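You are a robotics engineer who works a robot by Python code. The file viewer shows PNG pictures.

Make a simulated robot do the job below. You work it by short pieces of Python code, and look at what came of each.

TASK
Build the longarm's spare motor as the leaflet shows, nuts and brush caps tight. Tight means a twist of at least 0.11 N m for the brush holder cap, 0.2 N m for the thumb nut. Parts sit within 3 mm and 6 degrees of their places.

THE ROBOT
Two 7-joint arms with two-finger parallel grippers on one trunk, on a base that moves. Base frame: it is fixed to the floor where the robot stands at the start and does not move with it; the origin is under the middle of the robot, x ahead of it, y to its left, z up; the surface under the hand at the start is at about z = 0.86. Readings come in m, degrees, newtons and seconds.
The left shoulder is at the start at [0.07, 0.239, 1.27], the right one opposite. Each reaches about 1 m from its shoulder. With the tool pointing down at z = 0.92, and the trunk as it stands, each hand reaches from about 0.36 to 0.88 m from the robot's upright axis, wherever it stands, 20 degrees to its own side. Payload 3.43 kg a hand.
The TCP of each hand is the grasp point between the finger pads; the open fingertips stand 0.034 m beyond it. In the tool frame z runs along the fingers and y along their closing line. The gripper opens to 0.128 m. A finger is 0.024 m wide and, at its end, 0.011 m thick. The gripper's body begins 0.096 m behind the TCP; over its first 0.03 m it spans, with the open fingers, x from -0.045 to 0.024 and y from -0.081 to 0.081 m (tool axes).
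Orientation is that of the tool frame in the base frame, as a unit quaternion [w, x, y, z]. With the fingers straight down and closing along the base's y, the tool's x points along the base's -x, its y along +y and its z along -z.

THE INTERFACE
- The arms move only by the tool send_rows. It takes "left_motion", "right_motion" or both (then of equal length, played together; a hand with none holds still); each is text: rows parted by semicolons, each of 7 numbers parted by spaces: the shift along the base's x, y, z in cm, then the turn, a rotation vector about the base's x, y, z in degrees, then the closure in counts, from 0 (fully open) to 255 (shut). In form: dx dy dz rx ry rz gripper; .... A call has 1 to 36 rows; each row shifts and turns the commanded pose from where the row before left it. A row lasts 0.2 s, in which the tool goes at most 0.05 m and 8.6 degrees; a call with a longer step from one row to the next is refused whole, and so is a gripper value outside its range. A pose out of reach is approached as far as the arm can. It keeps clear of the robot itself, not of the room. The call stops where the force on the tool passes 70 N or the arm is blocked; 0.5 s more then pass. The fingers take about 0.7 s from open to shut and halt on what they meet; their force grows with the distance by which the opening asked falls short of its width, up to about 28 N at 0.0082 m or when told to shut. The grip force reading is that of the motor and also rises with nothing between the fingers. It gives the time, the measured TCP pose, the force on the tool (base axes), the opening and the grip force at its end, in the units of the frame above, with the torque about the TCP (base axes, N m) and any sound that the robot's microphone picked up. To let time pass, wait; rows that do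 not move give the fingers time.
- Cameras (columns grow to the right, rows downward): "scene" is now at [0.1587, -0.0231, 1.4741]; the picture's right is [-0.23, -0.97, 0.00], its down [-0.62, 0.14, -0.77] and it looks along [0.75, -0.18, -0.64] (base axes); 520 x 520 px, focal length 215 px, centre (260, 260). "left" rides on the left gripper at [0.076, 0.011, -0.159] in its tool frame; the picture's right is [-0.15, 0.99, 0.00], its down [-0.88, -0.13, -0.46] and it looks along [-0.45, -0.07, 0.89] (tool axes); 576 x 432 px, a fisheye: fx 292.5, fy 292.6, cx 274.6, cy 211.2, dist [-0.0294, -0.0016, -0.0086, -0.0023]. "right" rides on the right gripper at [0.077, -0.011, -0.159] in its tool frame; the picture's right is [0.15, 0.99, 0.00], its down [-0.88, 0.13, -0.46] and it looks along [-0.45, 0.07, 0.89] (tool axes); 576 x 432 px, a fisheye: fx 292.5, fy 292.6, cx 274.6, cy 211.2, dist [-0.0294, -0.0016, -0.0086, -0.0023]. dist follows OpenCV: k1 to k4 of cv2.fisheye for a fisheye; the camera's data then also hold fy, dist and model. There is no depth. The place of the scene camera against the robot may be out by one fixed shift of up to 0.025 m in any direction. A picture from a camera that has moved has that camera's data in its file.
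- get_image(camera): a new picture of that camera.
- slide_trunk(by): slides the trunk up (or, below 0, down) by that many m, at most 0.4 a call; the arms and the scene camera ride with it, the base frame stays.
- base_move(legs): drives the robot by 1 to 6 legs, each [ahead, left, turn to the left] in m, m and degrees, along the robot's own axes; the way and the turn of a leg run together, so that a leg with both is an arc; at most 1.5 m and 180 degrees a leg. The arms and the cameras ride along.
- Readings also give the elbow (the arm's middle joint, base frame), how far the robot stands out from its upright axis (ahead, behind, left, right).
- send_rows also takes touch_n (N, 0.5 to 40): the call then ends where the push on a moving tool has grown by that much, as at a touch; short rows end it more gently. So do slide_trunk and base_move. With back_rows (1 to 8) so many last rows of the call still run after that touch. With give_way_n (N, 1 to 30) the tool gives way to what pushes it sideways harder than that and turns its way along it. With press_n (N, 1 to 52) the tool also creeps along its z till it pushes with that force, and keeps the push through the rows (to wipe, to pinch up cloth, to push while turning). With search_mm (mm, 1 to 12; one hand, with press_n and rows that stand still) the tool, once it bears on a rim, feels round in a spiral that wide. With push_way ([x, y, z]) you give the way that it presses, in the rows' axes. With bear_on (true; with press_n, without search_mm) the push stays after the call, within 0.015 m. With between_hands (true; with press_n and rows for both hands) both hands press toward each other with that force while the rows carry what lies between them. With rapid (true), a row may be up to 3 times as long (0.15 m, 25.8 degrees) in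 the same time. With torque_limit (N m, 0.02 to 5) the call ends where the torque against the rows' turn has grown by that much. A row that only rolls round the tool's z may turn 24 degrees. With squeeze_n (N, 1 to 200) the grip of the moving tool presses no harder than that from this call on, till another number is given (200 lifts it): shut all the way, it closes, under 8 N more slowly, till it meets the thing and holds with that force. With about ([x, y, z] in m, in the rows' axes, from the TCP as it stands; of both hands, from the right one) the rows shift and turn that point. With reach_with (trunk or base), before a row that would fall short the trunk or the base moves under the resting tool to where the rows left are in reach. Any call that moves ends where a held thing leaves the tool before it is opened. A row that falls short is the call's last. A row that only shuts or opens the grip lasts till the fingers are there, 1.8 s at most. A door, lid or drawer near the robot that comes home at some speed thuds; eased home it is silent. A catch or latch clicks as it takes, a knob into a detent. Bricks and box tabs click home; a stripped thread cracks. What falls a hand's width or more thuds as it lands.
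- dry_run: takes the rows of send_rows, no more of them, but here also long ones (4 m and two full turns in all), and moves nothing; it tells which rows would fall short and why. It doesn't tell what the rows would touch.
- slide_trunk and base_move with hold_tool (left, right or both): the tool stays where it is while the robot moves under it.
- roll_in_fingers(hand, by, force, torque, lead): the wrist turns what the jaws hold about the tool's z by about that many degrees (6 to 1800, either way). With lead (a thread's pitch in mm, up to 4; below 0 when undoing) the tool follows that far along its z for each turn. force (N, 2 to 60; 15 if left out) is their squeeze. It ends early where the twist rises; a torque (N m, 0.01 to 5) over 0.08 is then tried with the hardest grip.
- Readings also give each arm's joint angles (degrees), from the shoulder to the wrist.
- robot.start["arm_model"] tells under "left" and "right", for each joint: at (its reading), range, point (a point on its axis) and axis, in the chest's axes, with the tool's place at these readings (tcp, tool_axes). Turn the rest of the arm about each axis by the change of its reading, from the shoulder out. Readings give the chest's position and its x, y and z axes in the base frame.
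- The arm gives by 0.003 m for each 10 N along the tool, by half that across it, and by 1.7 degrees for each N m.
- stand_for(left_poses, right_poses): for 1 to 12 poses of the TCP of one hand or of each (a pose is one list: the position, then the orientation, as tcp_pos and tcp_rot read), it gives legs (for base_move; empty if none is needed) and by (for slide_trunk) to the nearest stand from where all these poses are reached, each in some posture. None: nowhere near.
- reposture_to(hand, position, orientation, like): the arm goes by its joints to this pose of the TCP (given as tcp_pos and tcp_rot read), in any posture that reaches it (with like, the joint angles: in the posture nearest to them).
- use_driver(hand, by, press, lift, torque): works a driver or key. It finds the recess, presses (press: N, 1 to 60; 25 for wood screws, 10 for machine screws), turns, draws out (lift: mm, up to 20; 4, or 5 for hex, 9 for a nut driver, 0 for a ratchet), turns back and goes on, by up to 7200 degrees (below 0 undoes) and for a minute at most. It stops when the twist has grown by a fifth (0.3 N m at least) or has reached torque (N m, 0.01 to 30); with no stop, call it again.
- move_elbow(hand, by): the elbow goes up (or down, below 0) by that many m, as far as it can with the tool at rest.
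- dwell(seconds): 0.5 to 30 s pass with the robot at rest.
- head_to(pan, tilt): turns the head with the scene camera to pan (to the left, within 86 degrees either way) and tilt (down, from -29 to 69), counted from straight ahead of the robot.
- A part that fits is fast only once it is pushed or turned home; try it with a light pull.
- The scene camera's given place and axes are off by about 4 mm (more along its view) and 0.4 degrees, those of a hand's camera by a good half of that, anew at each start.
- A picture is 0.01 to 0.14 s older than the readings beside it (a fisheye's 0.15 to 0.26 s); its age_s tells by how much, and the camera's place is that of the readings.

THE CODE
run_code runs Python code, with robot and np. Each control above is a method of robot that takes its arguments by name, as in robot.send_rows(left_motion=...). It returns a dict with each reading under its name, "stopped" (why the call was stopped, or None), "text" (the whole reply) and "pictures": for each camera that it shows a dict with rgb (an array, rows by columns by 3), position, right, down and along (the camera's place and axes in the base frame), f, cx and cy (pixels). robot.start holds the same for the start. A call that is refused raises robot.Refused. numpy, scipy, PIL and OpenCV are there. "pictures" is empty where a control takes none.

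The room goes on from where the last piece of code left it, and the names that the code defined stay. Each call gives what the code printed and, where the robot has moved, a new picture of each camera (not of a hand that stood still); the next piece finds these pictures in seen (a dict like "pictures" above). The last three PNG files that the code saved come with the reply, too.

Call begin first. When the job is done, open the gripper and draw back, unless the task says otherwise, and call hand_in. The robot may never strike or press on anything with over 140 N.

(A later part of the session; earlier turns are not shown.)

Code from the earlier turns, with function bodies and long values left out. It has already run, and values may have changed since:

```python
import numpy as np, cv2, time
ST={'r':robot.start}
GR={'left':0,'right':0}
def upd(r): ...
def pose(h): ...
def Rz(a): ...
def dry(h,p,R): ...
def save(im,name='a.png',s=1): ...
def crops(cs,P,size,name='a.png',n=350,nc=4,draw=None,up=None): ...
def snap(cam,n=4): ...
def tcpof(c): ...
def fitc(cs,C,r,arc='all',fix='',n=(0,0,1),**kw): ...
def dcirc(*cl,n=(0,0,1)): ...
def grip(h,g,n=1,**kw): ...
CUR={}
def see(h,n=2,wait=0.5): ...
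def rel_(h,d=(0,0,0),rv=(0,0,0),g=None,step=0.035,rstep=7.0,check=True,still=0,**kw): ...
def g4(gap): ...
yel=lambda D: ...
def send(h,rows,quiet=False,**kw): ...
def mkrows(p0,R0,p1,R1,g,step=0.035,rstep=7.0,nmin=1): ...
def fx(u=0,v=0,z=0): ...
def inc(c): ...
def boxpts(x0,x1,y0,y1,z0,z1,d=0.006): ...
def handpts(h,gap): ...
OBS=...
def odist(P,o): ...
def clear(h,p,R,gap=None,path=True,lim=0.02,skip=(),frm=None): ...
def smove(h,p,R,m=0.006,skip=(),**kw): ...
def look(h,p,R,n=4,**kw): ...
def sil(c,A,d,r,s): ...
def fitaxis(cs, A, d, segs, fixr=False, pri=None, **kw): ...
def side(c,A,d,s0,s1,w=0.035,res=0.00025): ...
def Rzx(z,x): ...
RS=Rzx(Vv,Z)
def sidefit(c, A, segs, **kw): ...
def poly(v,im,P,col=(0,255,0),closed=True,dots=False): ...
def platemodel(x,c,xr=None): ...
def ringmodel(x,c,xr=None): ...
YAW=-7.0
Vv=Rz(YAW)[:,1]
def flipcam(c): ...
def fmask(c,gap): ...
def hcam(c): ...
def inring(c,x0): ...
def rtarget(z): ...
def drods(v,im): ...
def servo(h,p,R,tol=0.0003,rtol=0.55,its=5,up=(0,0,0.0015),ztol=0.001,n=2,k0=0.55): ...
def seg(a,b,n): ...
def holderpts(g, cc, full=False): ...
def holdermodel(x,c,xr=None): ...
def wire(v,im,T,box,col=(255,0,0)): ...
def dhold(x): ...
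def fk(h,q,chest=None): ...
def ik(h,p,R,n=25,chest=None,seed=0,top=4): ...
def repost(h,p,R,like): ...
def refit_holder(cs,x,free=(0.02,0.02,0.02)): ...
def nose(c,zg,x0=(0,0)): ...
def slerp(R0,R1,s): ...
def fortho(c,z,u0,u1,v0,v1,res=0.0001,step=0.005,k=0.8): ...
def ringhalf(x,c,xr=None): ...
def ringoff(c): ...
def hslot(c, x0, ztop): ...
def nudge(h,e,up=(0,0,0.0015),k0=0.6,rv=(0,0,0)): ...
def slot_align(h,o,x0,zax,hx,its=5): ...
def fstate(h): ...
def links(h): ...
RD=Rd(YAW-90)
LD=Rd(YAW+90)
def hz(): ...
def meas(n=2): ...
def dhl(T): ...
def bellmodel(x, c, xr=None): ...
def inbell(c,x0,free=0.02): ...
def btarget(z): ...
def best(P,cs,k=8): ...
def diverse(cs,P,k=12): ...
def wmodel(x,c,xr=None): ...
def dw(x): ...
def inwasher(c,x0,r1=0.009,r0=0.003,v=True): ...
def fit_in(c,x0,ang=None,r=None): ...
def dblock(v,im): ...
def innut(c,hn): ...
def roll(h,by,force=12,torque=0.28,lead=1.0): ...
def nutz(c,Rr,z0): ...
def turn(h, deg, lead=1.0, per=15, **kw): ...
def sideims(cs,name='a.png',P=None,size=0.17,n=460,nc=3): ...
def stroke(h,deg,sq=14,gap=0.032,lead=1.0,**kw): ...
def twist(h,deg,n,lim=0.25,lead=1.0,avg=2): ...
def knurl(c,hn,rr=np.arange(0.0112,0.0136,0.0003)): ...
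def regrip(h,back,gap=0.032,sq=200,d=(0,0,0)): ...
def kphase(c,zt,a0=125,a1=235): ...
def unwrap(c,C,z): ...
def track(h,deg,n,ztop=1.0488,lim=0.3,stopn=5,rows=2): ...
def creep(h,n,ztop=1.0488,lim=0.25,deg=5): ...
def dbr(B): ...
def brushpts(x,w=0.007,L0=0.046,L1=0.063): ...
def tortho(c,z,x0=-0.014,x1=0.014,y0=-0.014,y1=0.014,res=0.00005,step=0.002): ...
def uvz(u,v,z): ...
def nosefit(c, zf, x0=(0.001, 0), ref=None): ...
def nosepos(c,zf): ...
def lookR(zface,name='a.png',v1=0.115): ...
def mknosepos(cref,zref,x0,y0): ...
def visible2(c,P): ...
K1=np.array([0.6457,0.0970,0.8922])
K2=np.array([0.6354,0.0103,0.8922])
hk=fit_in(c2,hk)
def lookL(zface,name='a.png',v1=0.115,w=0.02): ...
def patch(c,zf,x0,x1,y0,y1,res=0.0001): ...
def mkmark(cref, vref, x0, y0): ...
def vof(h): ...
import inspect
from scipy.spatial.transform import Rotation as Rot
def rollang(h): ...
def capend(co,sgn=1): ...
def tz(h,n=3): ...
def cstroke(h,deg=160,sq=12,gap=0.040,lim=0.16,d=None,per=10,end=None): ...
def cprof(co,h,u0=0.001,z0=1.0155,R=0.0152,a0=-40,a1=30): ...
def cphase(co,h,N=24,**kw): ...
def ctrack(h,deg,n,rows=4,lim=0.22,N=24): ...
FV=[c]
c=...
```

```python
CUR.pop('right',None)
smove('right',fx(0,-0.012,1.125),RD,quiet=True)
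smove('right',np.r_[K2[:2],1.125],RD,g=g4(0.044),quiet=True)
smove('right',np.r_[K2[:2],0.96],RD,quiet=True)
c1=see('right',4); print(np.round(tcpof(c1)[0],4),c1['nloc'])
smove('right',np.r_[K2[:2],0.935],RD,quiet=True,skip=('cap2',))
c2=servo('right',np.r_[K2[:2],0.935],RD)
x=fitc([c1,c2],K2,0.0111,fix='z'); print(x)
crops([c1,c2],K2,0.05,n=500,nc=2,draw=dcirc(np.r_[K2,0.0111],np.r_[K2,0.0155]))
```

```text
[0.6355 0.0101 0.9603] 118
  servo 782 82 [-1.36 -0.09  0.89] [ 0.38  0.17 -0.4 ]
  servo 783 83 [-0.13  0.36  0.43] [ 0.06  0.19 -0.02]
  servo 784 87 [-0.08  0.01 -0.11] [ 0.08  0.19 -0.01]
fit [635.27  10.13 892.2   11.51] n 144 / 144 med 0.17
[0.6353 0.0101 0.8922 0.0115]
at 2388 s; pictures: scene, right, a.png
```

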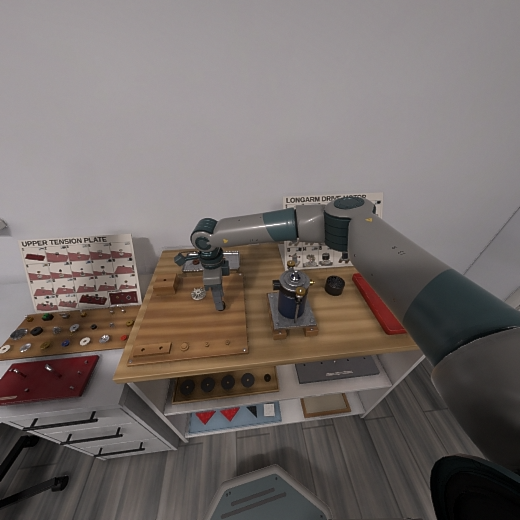

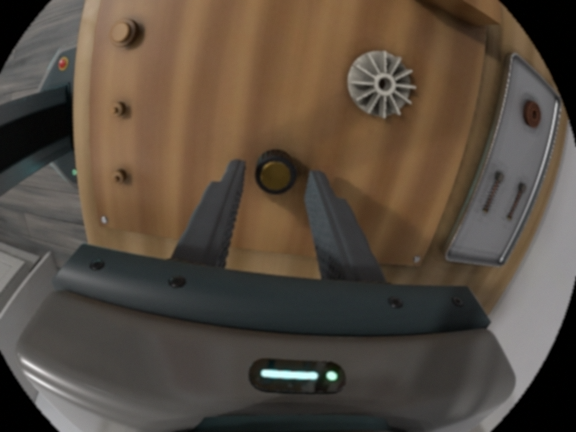

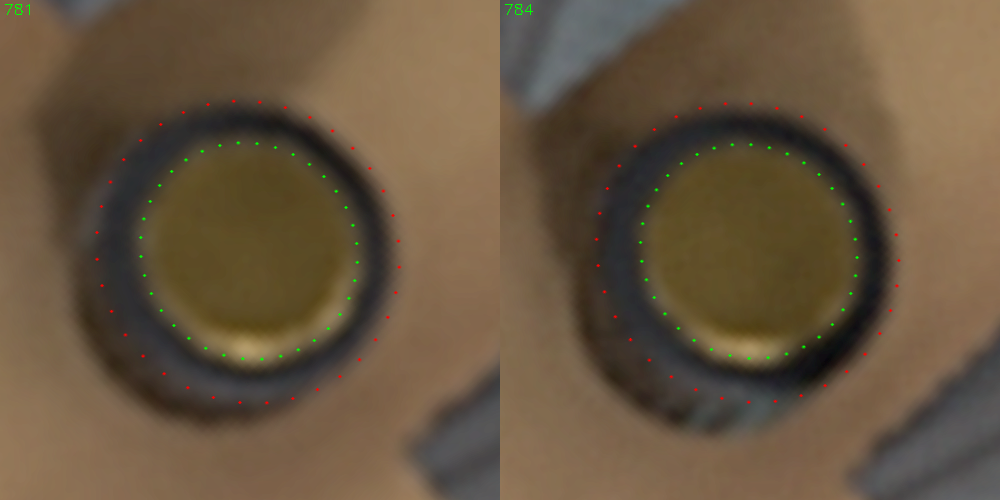

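```python
rel_('right',(0,0,-0.025),step=0.006,touch_n=4)
c=servo('right',np.r_[K2[:2],0.9093],RD,its=2)
grip('right',255,2,squeeze_n=13); fstate('right')
c=snap('right',4); hk2=fit_in(c,np.array([0,0,0.0171,0.0113])); print(hk2)
rel_('right',(0,0,0.03),step=0.008); fstate('right')
c=snap('right',4); hk2=fit_in(c,np.array([0,0,0.0171,0.0113])); print(hk2)
save(tortho(c,0.0171,-0.02,0.02,-0.02,0.02,res=0.04/560,step=0.004),'a.png')
```

```text
right t=2389.4 p=[0.6346 0.011  0.9096] F=[-0.3 -0.2  0.3] T=[-0.02  0.01 -0.01] gap=0.0441 gf=0.1 stop=None
  servo 785 69 [ 0.74  0.62 -0.18] [ 0.15  0.24 -0.1 ]
  servo 786 69 [-0.11 -0.21 -0.09] [ 0.14  0.23 -0.1 ]
right t=2392.5 p=[0.6362 0.0104 0.91  ] F=[-0.8  0.6  0.2] T=[ 0.01 -0.02  0.  ] gap=0.0299 gf=10.9 stop=None
  uvz [ 51.2 232.8 910. ] F uvz [0.  0.2 0.5] T [0.01, 0.02, -0.02] gap 0.0299 gf 11.3
fit [-0.3  -0.13 17.1  11.36] n 48 / 48 med 0.22
[-0.0003 -0.0001  0.0171  0.0114]
right t=2394.9 p=[0.6352 0.0107 0.9403] F=[-0.7 -0.2 -1.3] T=[0.02 0.02 0.  ] gap=0.0299 gf=11.1 stop=None
  uvz [ 49.9 233.4 940.2] F uvz [ 0.1 -0.1  0. ] T [-0.02, -0.01, -0.01] gap 0.0299 gf 10.6
fit [-0.28 -0.11 17.1  11.4 ] n 48 / 48 med 0.22
[-0.0003 -0.0001  0.0171  0.0114]
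at 2396 s; pictures: scene, right, a.png
```

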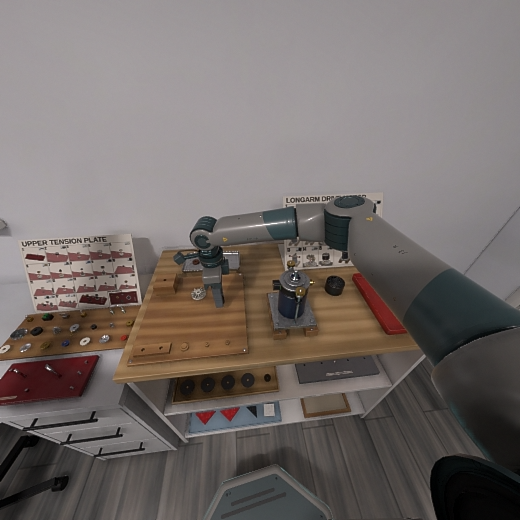

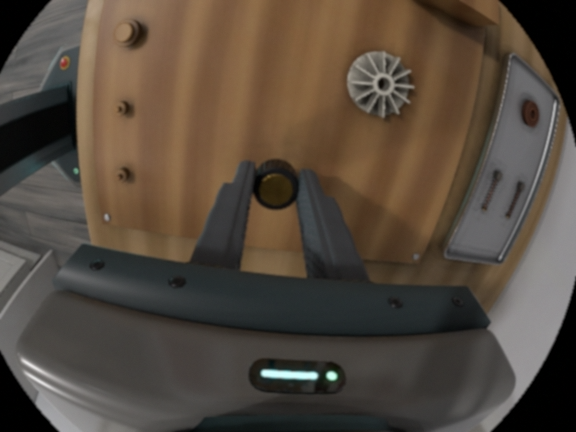

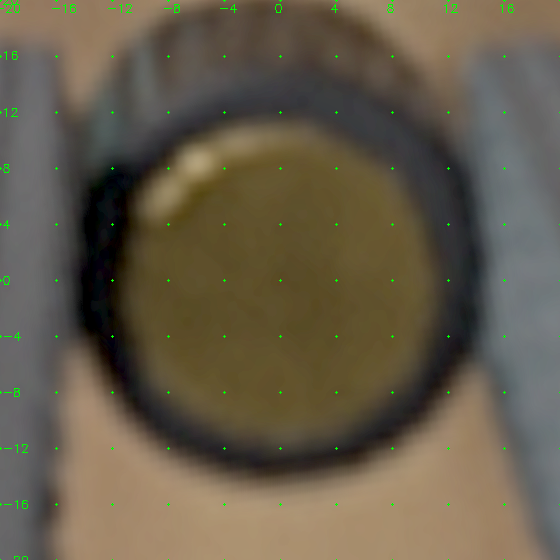

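```python
OBS.pop('cap2'); CUR.pop('right',None)
smove('right',np.r_[K2[:2],1.13],RD,quiet=True,step=0.025)
smove('right',fx(0,-0.13,1.13),RD,quiet=True,step=0.025)
smove('right',fx(0.0005,-0.125,1.06),RS,quiet=True,step=0.02,rstep=5)
smove('right',fx(0.0005,-0.112,1.016),RS,step=0.015)
print(ST['r']['right_joint angles'],ST['r']['right_elbow'])
c=snap('right',4); print(fit_in(c,hk2))
smove('left',np.array([0.58,0.10,1.14]),LD,quiet=True)
smove('left',fx(0,0.012,1.14),LD,quiet=True)
smove('left',fx(0,0.012,1.095),LD,quiet=True)
def lookR2(zface,name='a.png',v1=0.115,w=0.02):
    upd(robot.dwell(seconds=0.5)); co=see('left',4,0.5); cl=snap('right',4); fstate('right')
    a=fortho(co,1.015,-w-0.008,w+0.008,-v1,-0.035,res=0.0001); b=tortho(cl,zface,-w,w,-w,w,res=2*w/560,step=0.004)
    n=min(a.shape[0],b.shape[0]); save(np.hstack([a[:n],b[:n]]),name); return co,cl
co,cl=lookR2(0.0171); print(fit_in(cl,hk2), rollang('right'))
```

```text
right t=2409.0 p=[ 0.5422 -0.3249  1.0164] F=[ 0.6  0.4 -0.7] T=[-0.02 -0.01 -0.01] gap=0.0299 gf=11.0 stop=None
[53.2, 69.7, -80.3, 87.5, 0.1, 66.2, -118.1] [0.2153, -0.6284, 1.1685]
fit [-0.15  0.09 17.1  11.43] n 48 / 48 med 0.14
[-0.0001  0.0001  0.0171  0.0114]
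  uvz [   0.4 -113.  1017. ] F uvz [-0.   0.2 -0.4] T [-0.01, 0.02, 0.0] gap 0.0299 gf 10.7
fit [-0.13  0.11 17.1  11.44] n 47 / 48 med 0.13
[-0.0001  0.0001  0.0171  0.0114] [-0.0598  0.2288  0.0141]
at 2419 s; pictures: scene, right, left, a.png
```

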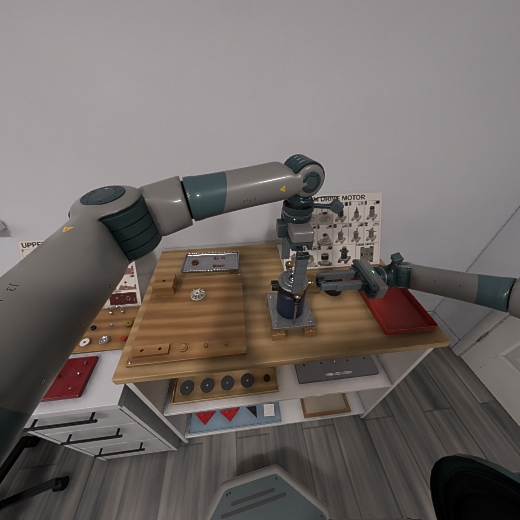

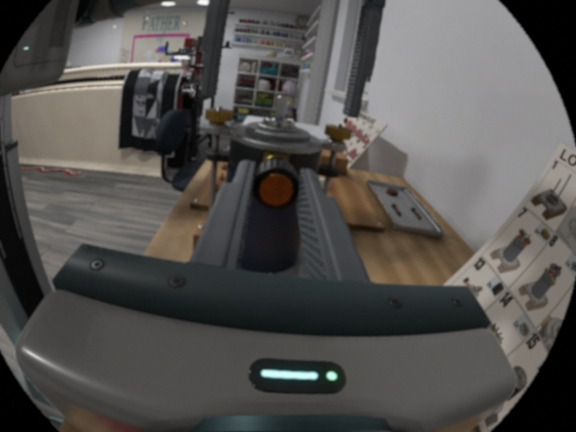

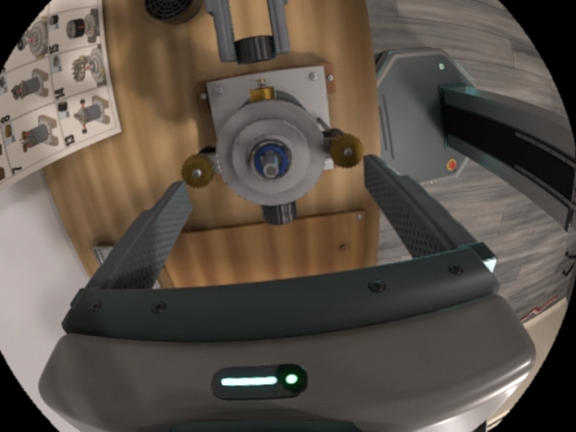

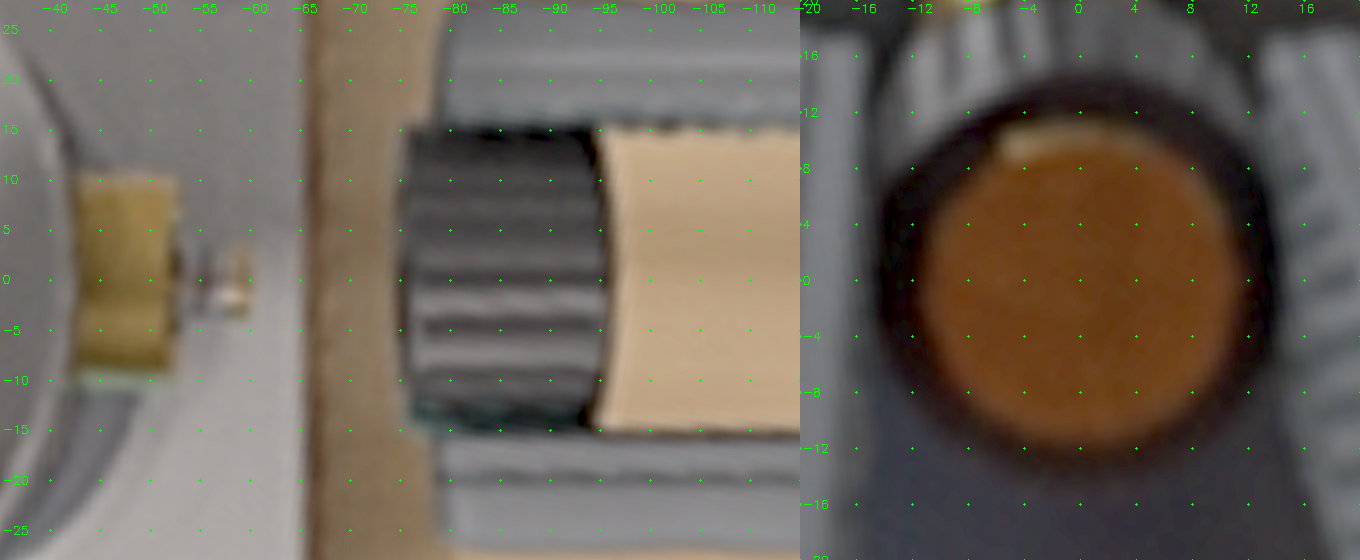

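```python
rel_('right',uvz(0.0001,0.020,-0.0008),step=0.004,touch_n=2.5)
co,cl=lookR2(0.0171); print(fit_in(cl,hk2), rollang('right'))
```

```text
right t=2421.3 p=[ 0.5464 -0.3061  1.0152] F=[-0.2  0.4 -0.2] T=[ 0.01 -0.01  0.01] gap=0.0299 gf=10.9 stop=None
  uvz [   1.3  -92.1 1015.4] F uvz [-0.2  0.1 -0.3] T [-0.03, -0.03, 0.0] gap 0.0299 gf 11.0
fit [-0.11  0.07 17.1  11.44] n 48 / 48 med 0.15
[-0.0001  0.0001  0.0171  0.0114] [0.0009 0.2823 0.0748]
at 2423 s; pictures: scene, right, a.png
```

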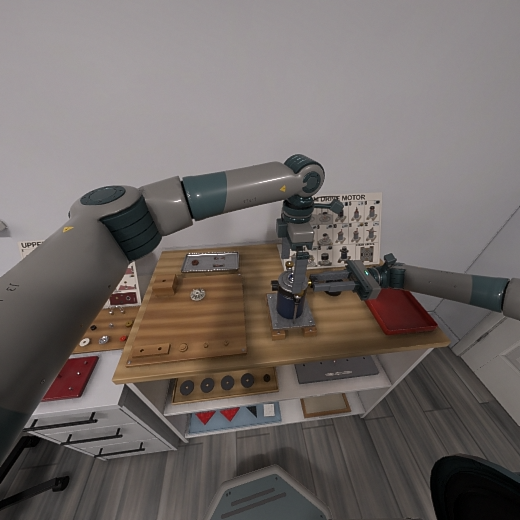

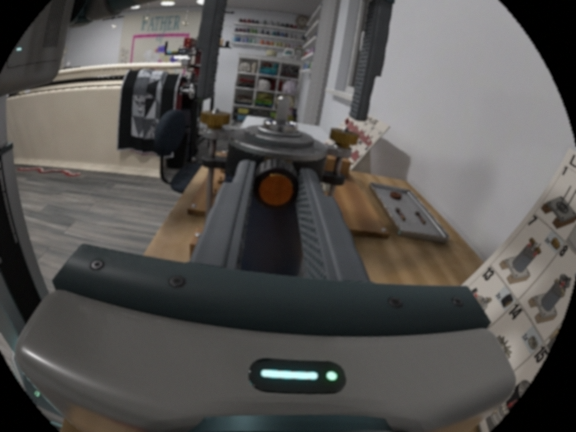

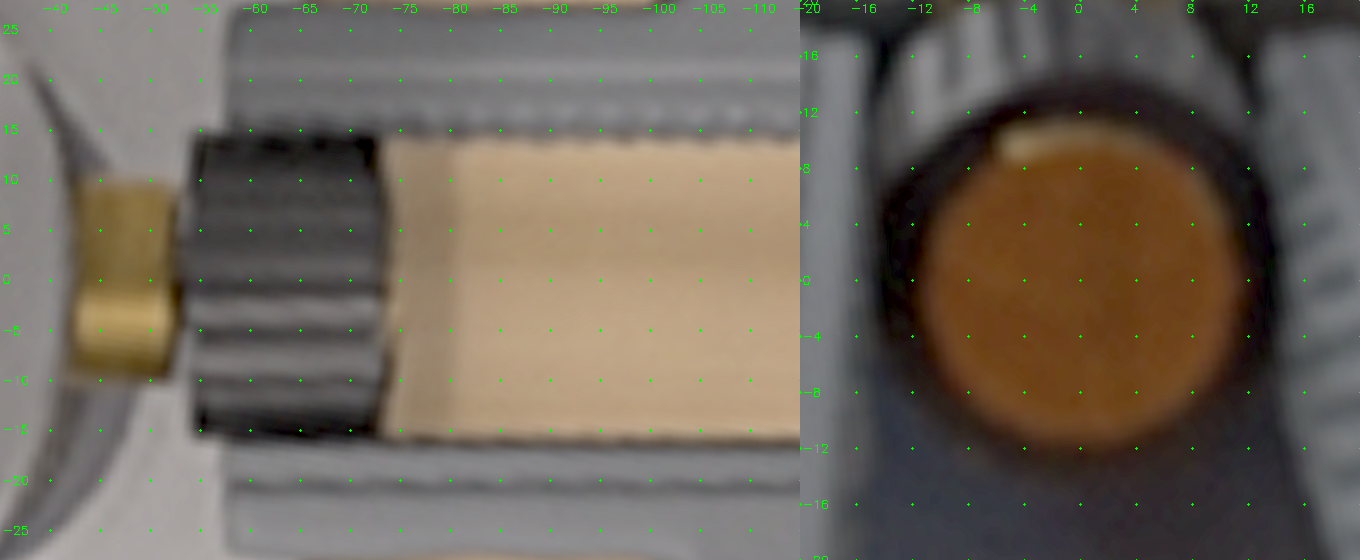

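```python
nudge('right',uvz(0.0007,0,0.0005)); 
co,cl=lookR2(0.0171,'b.png')
for i in range(4):
    r=send('right',[list(Vv*0.05)+[0,0,0,255]]*2,quiet=True,touch_n=2.0); fstate('right')
    if r['stopped'] or abs(np.array(ST['r']['right_mean force'])@Vv)>1.5: break
co,cl=lookR2(0.0171); print(fit_in(cl,hk2), rollang('right'))
```

```text
uvz [   1.3  -92.2 1015.7] F uvz [-0.   0.1  0.1] T [0.01, -0.01, 0.02] gap 0.0299 gf 10.9
  uvz [   0.8  -91.6 1016.1] F uvz [-0.2  0.1  0. ] T [0.02, 0.03, -0.01] gap 0.0299 gf 10.9
  uvz [   0.2  -89.9 1016.9] F uvz [ 0.4 -0.3  0.1] T [-0.02, -0.03, 0.01] gap 0.0299 gf 11.4
  uvz [   0.2  -88.3 1014.9] F uvz [-0.3 -0.5  0.7] T [0.03, -0.03, 0.01] gap 0.0299 gf 10.7
  uvz [   0.5  -87.6 1016.1] F uvz [ 0.   0.1 -0.1] T [0.02, 0.02, -0.01] gap 0.0299 gf 10.9
  uvz [   0.5  -87.6 1016.1] F uvz [ 0.1 -0.1 -0.4] T [0.01, 0.02, 0.01] gap 0.0299 gf 11.3
fit [-0.15  0.1  17.1  11.42] n 47 / 48 med 0.2
[-0.0001  0.0001  0.0171  0.0114] [-0.0598  0.2288  0.0141]
at 2434 s; pictures: scene, right, b.png, a.png
```

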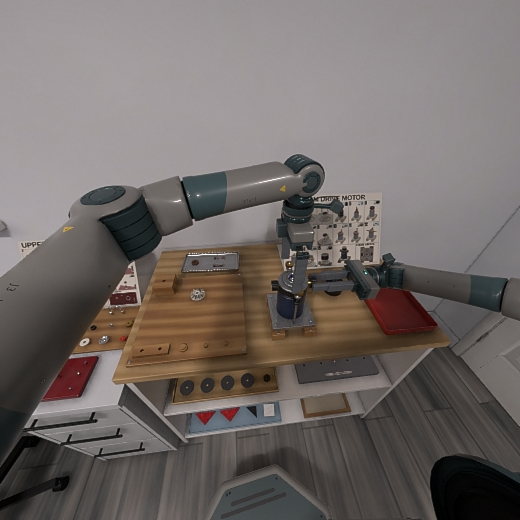

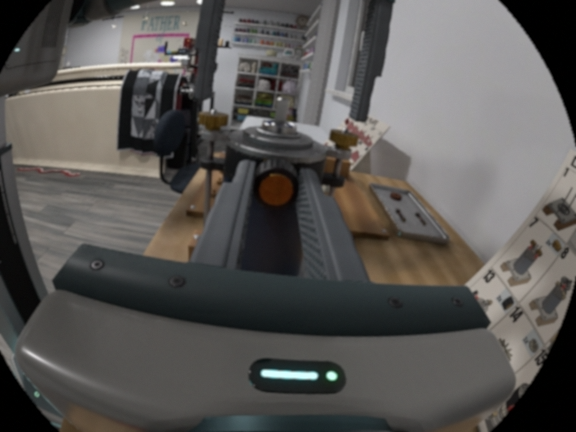

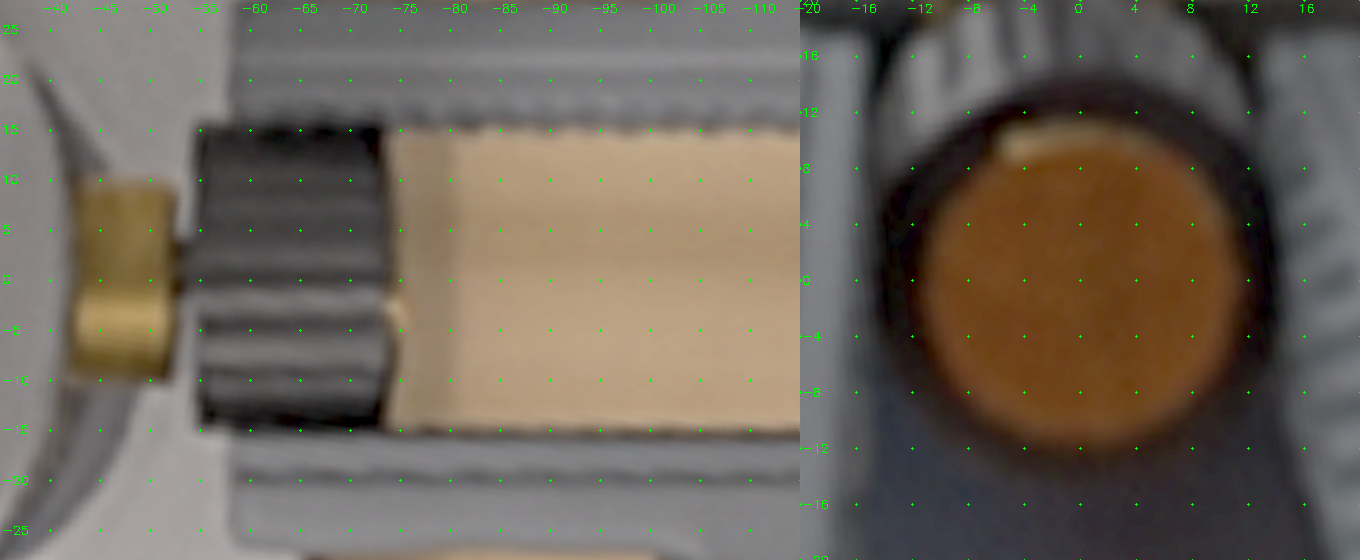

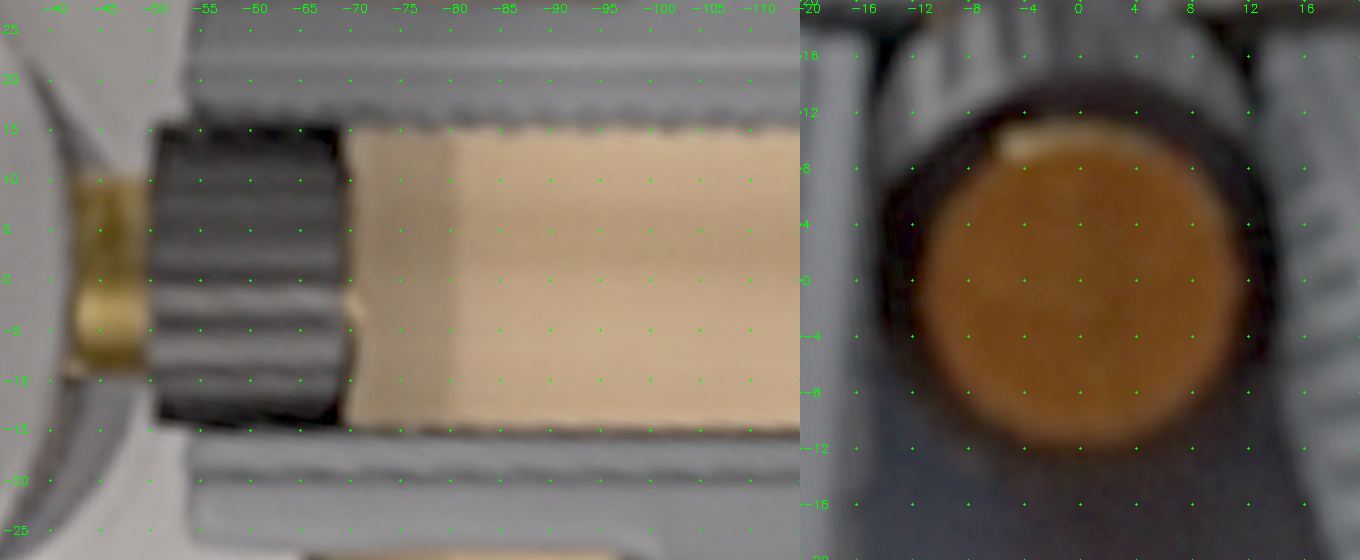

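```python
send('right',[list(Vv*0.05)+[0,0,0,255]]*3,quiet=True,touch_n=2.0); fstate('right')
turn('right',-80,lead=0,per=10,quiet=True); fstate('right'); print(rollang('right'),ST['r']['right_joint angles'])
for i in range(6):
    r=send('right',[list(Vv*0.04)+[0,0,0,255]]*2,quiet=True); fstate('right')
    if abs(np.array(ST['r']['right_mean force'])@Vv)>2.2: break
co,cl=lookR2(0.0171); print(fit_in(cl,hk2), rollang('right'))
```

```text
uvz [   0.9  -86.9 1014.8] F uvz [-0.3  0.4  1.2] T [0.05, -0.01, -0.02] gap 0.0299 gf 11.2
  uvz [   0.3  -86.1 1016.3] F uvz [-1.9 -0.2  2.6] T [0.1, 0.1, 0.06] gap 0.0301 gf 11.5
[ -0.1747   0.3748 -79.9778] [20.0, 56.3, -26.4, 90.1, -30.4, 68.6, -172.7]
  uvz [   0.3  -86.1 1016.4] F uvz [-1.8 -0.7  1.2] T [0.07, 0.09, 0.06] gap 0.0301 gf 11.2
  uvz [   0.3  -86.  1016.4] F uvz [-1.8 -2.   1.3] T [0.08, 0.09, 0.06] gap 0.0301 gf 11.3
  uvz [   0.3  -85.9 1016.5] F uvz [-2.3 -4.2  1.1] T [0.02, 0.06, 0.03] gap 0.0301 gf 11.5
  uvz [   0.3  -85.9 1016.5] F uvz [-2.7 -4.3  1.1] T [0.05, 0.11, 0.04] gap 0.0301 gf 11.6
fit [ 0.36  0.01 17.1  11.47] n 48 / 48 med 0.17
[0.0004 0.     0.0171 0.0115] [ -0.0505   0.0021 -79.9988]
at 2446 s; pictures: scene, right, a.png
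```

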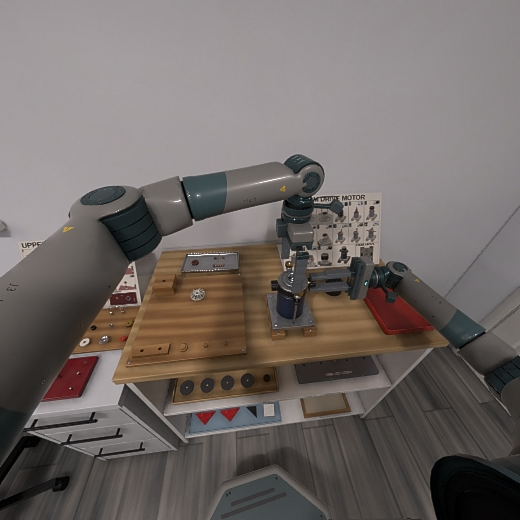

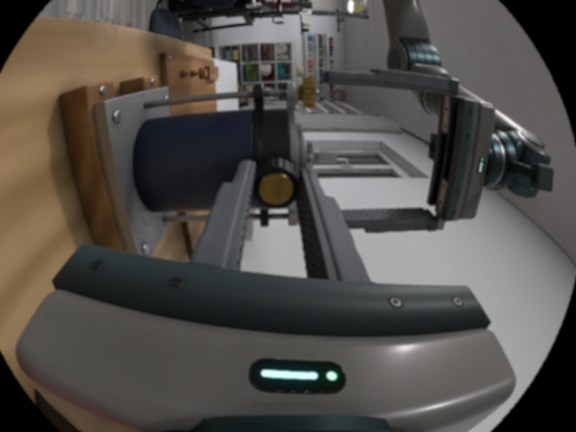

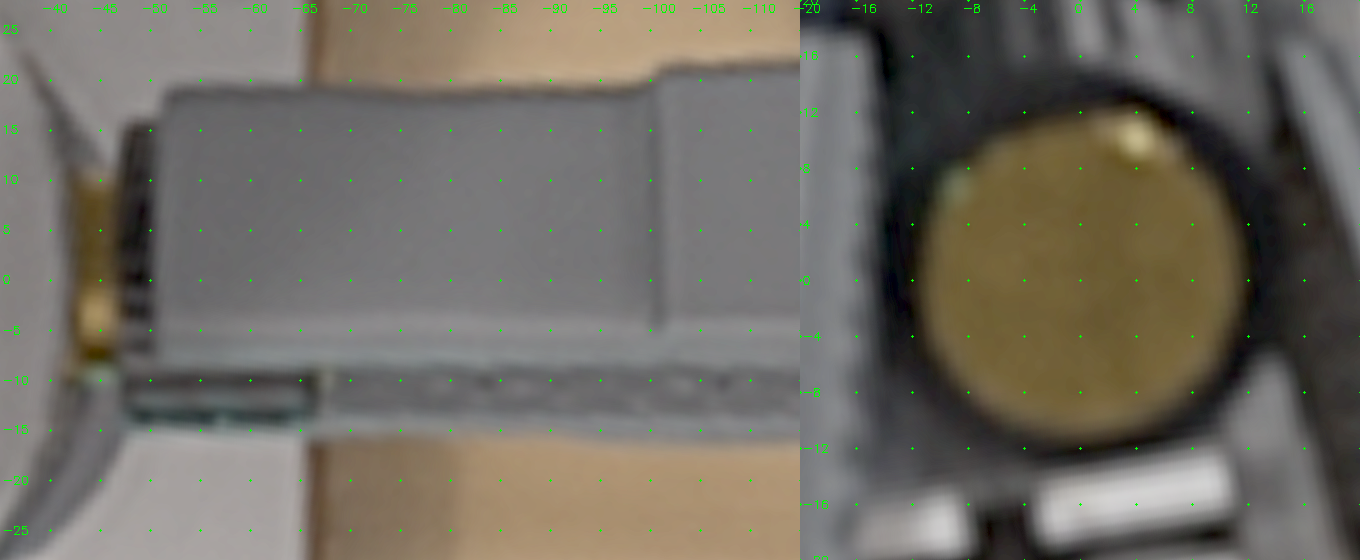

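```python
send('right',[list(uvz(-0.04,0,0.02))+[0,0,0,255]],quiet=True); fstate('right')
for k in range(4):
    r=turn('right',40,lead=1.75,per=10,quiet=True,torque_limit=0.16); fstate('right')
    if r['stopped']: break
print(rollang('right'),ST['r']['right_joint angles'])
co,cl=lookR2(0.0171)
```

```text
uvz [   0.2  -85.8 1016.5] F uvz [-0.8 -4.7  1. ] T [0.0, 0.05, 0.04] gap 0.0301 gf 11.5
  uvz [   1.   -84.9 1016.2] F uvz [-0.4 -4.9 -0.5] T [-0.07, -0.01, -0.02] gap 0.0301 gf 11.4
  uvz [   0.9  -84.9 1015.8] F uvz [-1.1 -2.7  1.6] T [0.02, -0.01, 0.1] gap 0.0301 gf 11.7
  uvz [   0.9  -84.7 1015.7] F uvz [-1.  -3.7  1.5] T [0.02, -0.05, 0.11] gap 0.0301 gf 11.3
  uvz [   0.6  -84.6 1016. ] F uvz [ 0.6 -2.9  2. ] T [0.07, -0.07, 0.0] gap 0.0301 gf 10.7
[ 0.0661  0.3631 80.1804] [33.5, 64.8, -51.6, 90.6, -14.2, 62.9, -26.1]
  uvz [   0.6  -84.5 1016. ] F uvz [ 0.6 -2.7  2.1] T [0.06, -0.04, 0.0] gap 0.0301 gf 11.1
at 2458 s; pictures: scene, right, a.png
```

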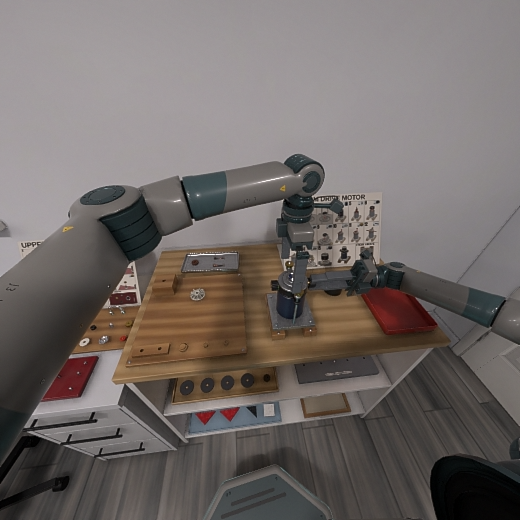

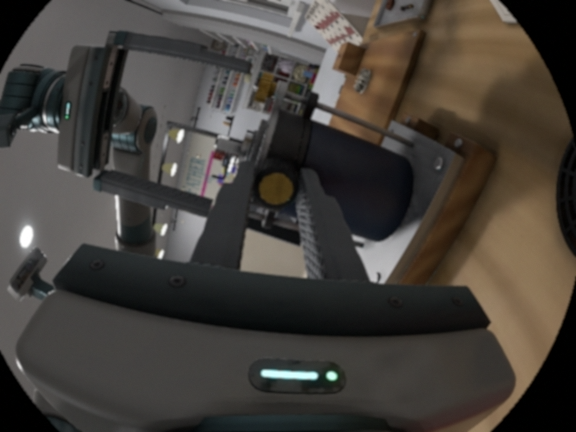

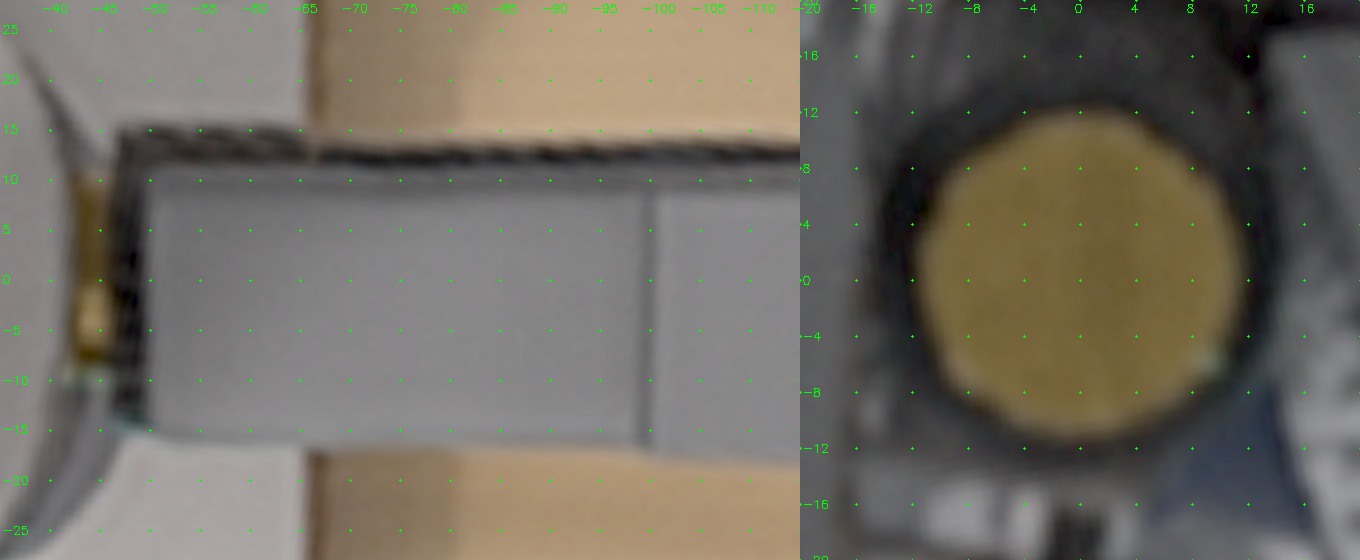

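```python
def cstroke(h,deg=150,sq=12,gap=0.040,lim=0.14,d=None,per=10,end=80,lead=1.75):
    back=rollang(h)[2]-(end-deg)
    grip(h,g4(gap),3,quiet=True); turn(h,-back,lead=0,per=20,quiet=True)
    if d is not None: nudge(h,d)
    grip(h,255,2,squeeze_n=sq,quiet=True); fstate(h)
    r=turn(h,deg,lead=lead,per=per,quiet=True,torque_limit=lim); fstate(h)
    print('   roll',np.round(rollang(h),1),'Tz',tz(h),r['stopped']); return r
for k in range(3):
    r=cstroke('right',d=uvz(0,-0.0008,0.0006) if k==0 else None)
    if r['stopped']: break
co,cl=lookR2(0.0185)
```

```text
uvz [   0.6  -83.7 1016.5] F uvz [-0.5 -0.6 -0.1] T [-0.07, 0.01, 0.01] gap 0.0306 gf 10.6
  uvz [   0.4  -83.3 1016.2] F uvz [ 1.5 -0.3 -0.1] T [-0.07, -0.03, -0.08] gap 0.0306 gf 10.4
   roll [ 0.1  0.1 79.8] Tz 0.002 None
  uvz [   1.   -84.1 1016.1] F uvz [-0.2  0.1  0.1] T [-0.04, 0.01, 0.0] gap 0.0304 gf 10.3
  uvz [   1.1  -83.7 1015.9] F uvz [ 1.3  1.6 -0.4] T [-0.18, -0.03, -0.08] gap 0.0304 gf 10.6
   roll [ 1.  -0.1 80.1] Tz 0.014 None
  uvz [   1.2  -84.7 1016. ] F uvz [ 0.7 -0.8  0.2] T [0.08, -0.01, -0.05] gap 0.0303 gf 10.7
  uvz [   0.9  -84.  1015.6] F uvz [ 1.1 -0.4  0.3] T [-0.18, 0.04, -0.06] gap 0.0302 gf 10.7
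   roll [ 0.9 -0.1 80.2] Tz 0.0 None
  uvz [   0.9  -84.  1015.6] F uvz [ 1.  -0.1  0. ] T [-0.16, 0.02, -0.02] gap 0.0302 gf 10.6
at 2494 s; pictures: scene, a.png
```

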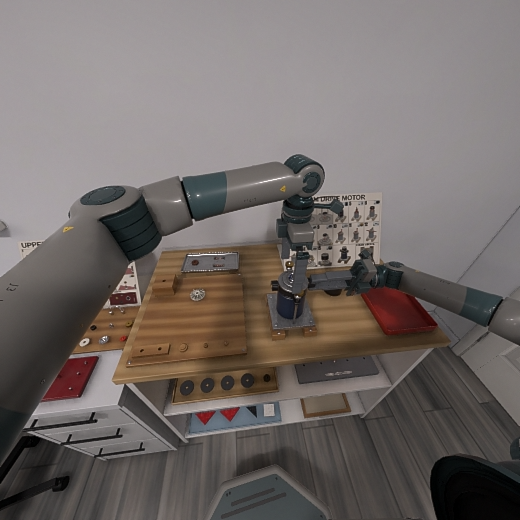

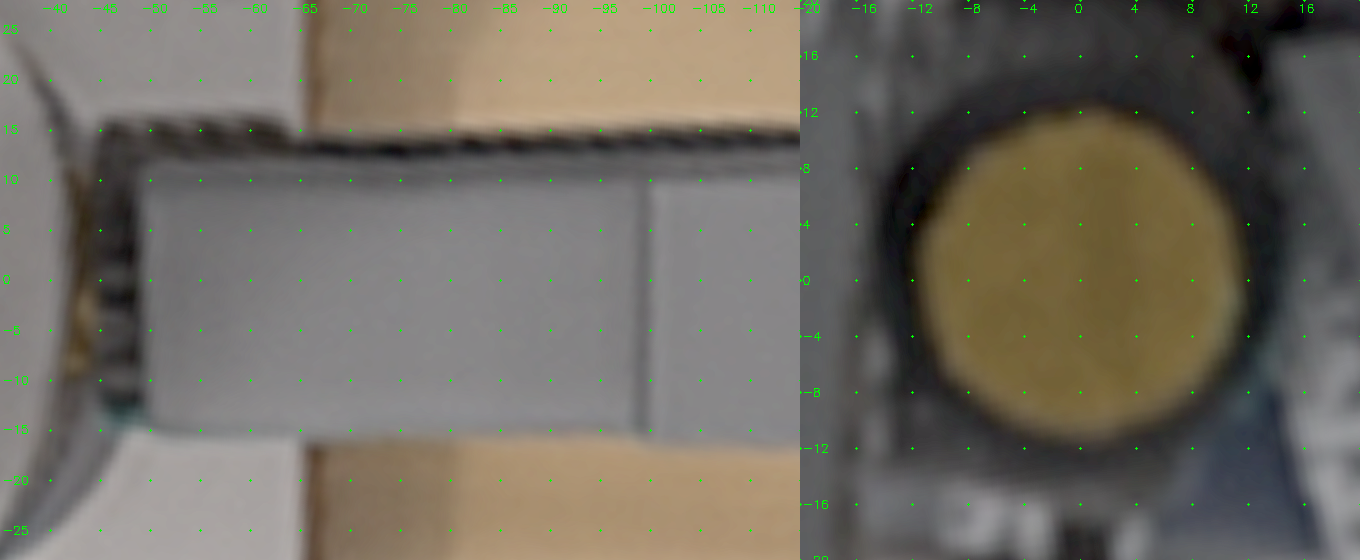

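```python
grip('right',g4(0.040),3,quiet=True)
p0,R0=pose('right'); Rt=RS@Rot.from_rotvec([0,0,np.radians(-65)]).as_matrix()
turn('right',-130,lead=0,per=20,quiet=True)
p0,R0=pose('right'); rows=mkrows(p0,R0,fx(0.0006,-0.0828,1.016),Rt,GR['right'],0.035,7.0); send('right',rows,quiet=True)
fstate('right'); print(rollang('right'))
grip('right',255,2,squeeze_n=12,quiet=True); fstate('right')
a=RS[:,2]
for i in range(14):
    r=send('right',[list(a*1.75*4/360/10)+list(a*4)+[255]]*2,quiet=True); T0=round(float(-np.array(r['right_torque'])@a),2); T1=tz('right',2)
    print(i,T0,T1,ST['r']['right_finger_gap'],np.round(rollang('right')[2],1),np.round(np.array(ST['r']['right_mean force'])@Rz(YAW),1))
    if T1>0.07: break
co,cl=lookR2(0.019)
```

```text
uvz [   3.   -80.9 1015.6] F uvz [0.4 0.3 0.2] T [0.05, 0.03, 0.01] gap 0.0405 gf 0.0
[ -0.0085  -0.0127 -64.7049]
  uvz [   1.5  -82.8 1016. ] F uvz [-1.3 -0.6 -0.1] T [-0.12, -0.03, 0.06] gap 0.03 gf 10.9
0 0.05 0.034 0.03 -56.9 [-2.2 -0.6  0.3]
1 0.0 0.023 0.03 -48.8 [-2.4 -0.2 -0.2]
2 -0.01 0.045 0.03 -40.9 [-2.8 -0.6  0.1]
3 0.02 0.028 0.03 -32.9 [-2.5  0.1 -0.3]
4 -0.0 0.019 0.03 -25.2 [-2.5 -0.6 -0.4]
5 0.06 0.008 0.03 -16.9 [-5.3 -0.5 -1.3]
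6 0.02 0.039 0.03 -9.1 [-5.1 -0.3 -0.2]
7 0.05 0.02 0.03 -0.9 [-5.3 -0.9 -0.3]
8 0.03 0.033 0.0301 7.2 [-5.4 -0.  -0.6]
9 0.03 0.043 0.0301 15.3 [-5.5 -0.8 -0.3]
10 0.06 0.02 0.0301 23.1 [-7.3 -0.  -0.9]
11 0.08 0.099 0.0301 30.9 [-8.1 -0.5 -0.3]
  uvz [   0.5  -82.9 1015.8] F uvz [-7.4 -0.6  0.1] T [-0.13, -0.05, 0.16] gap 0.0301 gf 10.5
at 2526 s; pictures: scene, right, a.png
```

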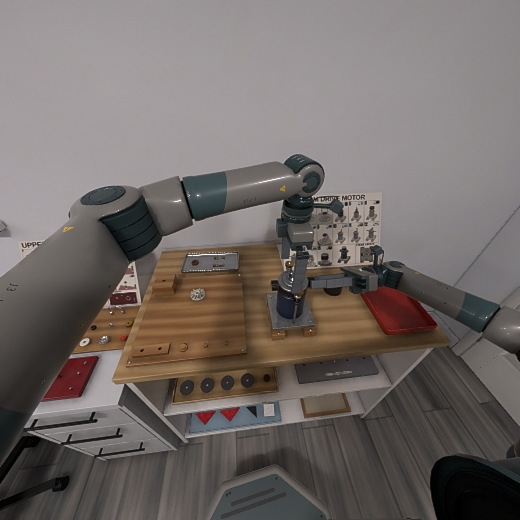

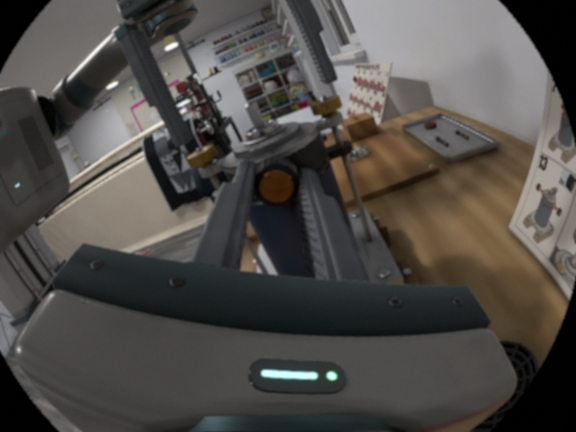

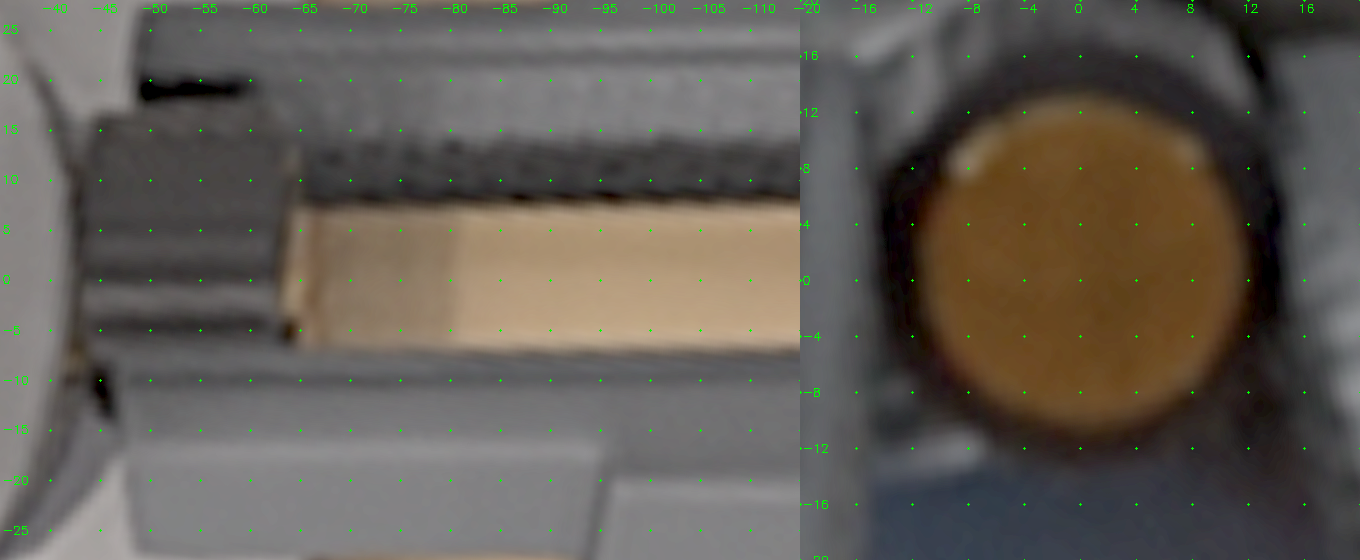

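```python
send('right',[list(uvz(-0.15,0,0))+[0,0,0,255]],quiet=True); fstate('right')
grip('right',g4(0.040),3,quiet=True); fstate('right')
turn('right',-50,lead=0,per=20,quiet=True)
co,cl=lookR2(0.0195); print(fit_in(cl,np.array([0,0,0.0195,0.0114])),rollang('right'))
```

```text
uvz [   0.4  -82.9 1015.7] F uvz [-3.1 -0.4 -0.4] T [-0.24, -0.05, 0.06] gap 0.0301 gf 10.1
  uvz [   1.   -81.1 1016.1] F uvz [-0.   0.2 -0.2] T [-0.02, 0.01, -0.03] gap 0.0403 gf 0.0
  uvz [   1.   -80.7 1016.4] F uvz [0.1 0.3 0.2] T [-0.02, -0.01, 0.03] gap 0.0403 gf 0.1
fit [-2.07  0.34 19.5  11.63] n 48 / 48 med 0.19
[-0.0021  0.0003  0.0195  0.0116] [  0.0168   0.3026 -18.9537]
at 2532 s; pictures: scene, right, a.png
```

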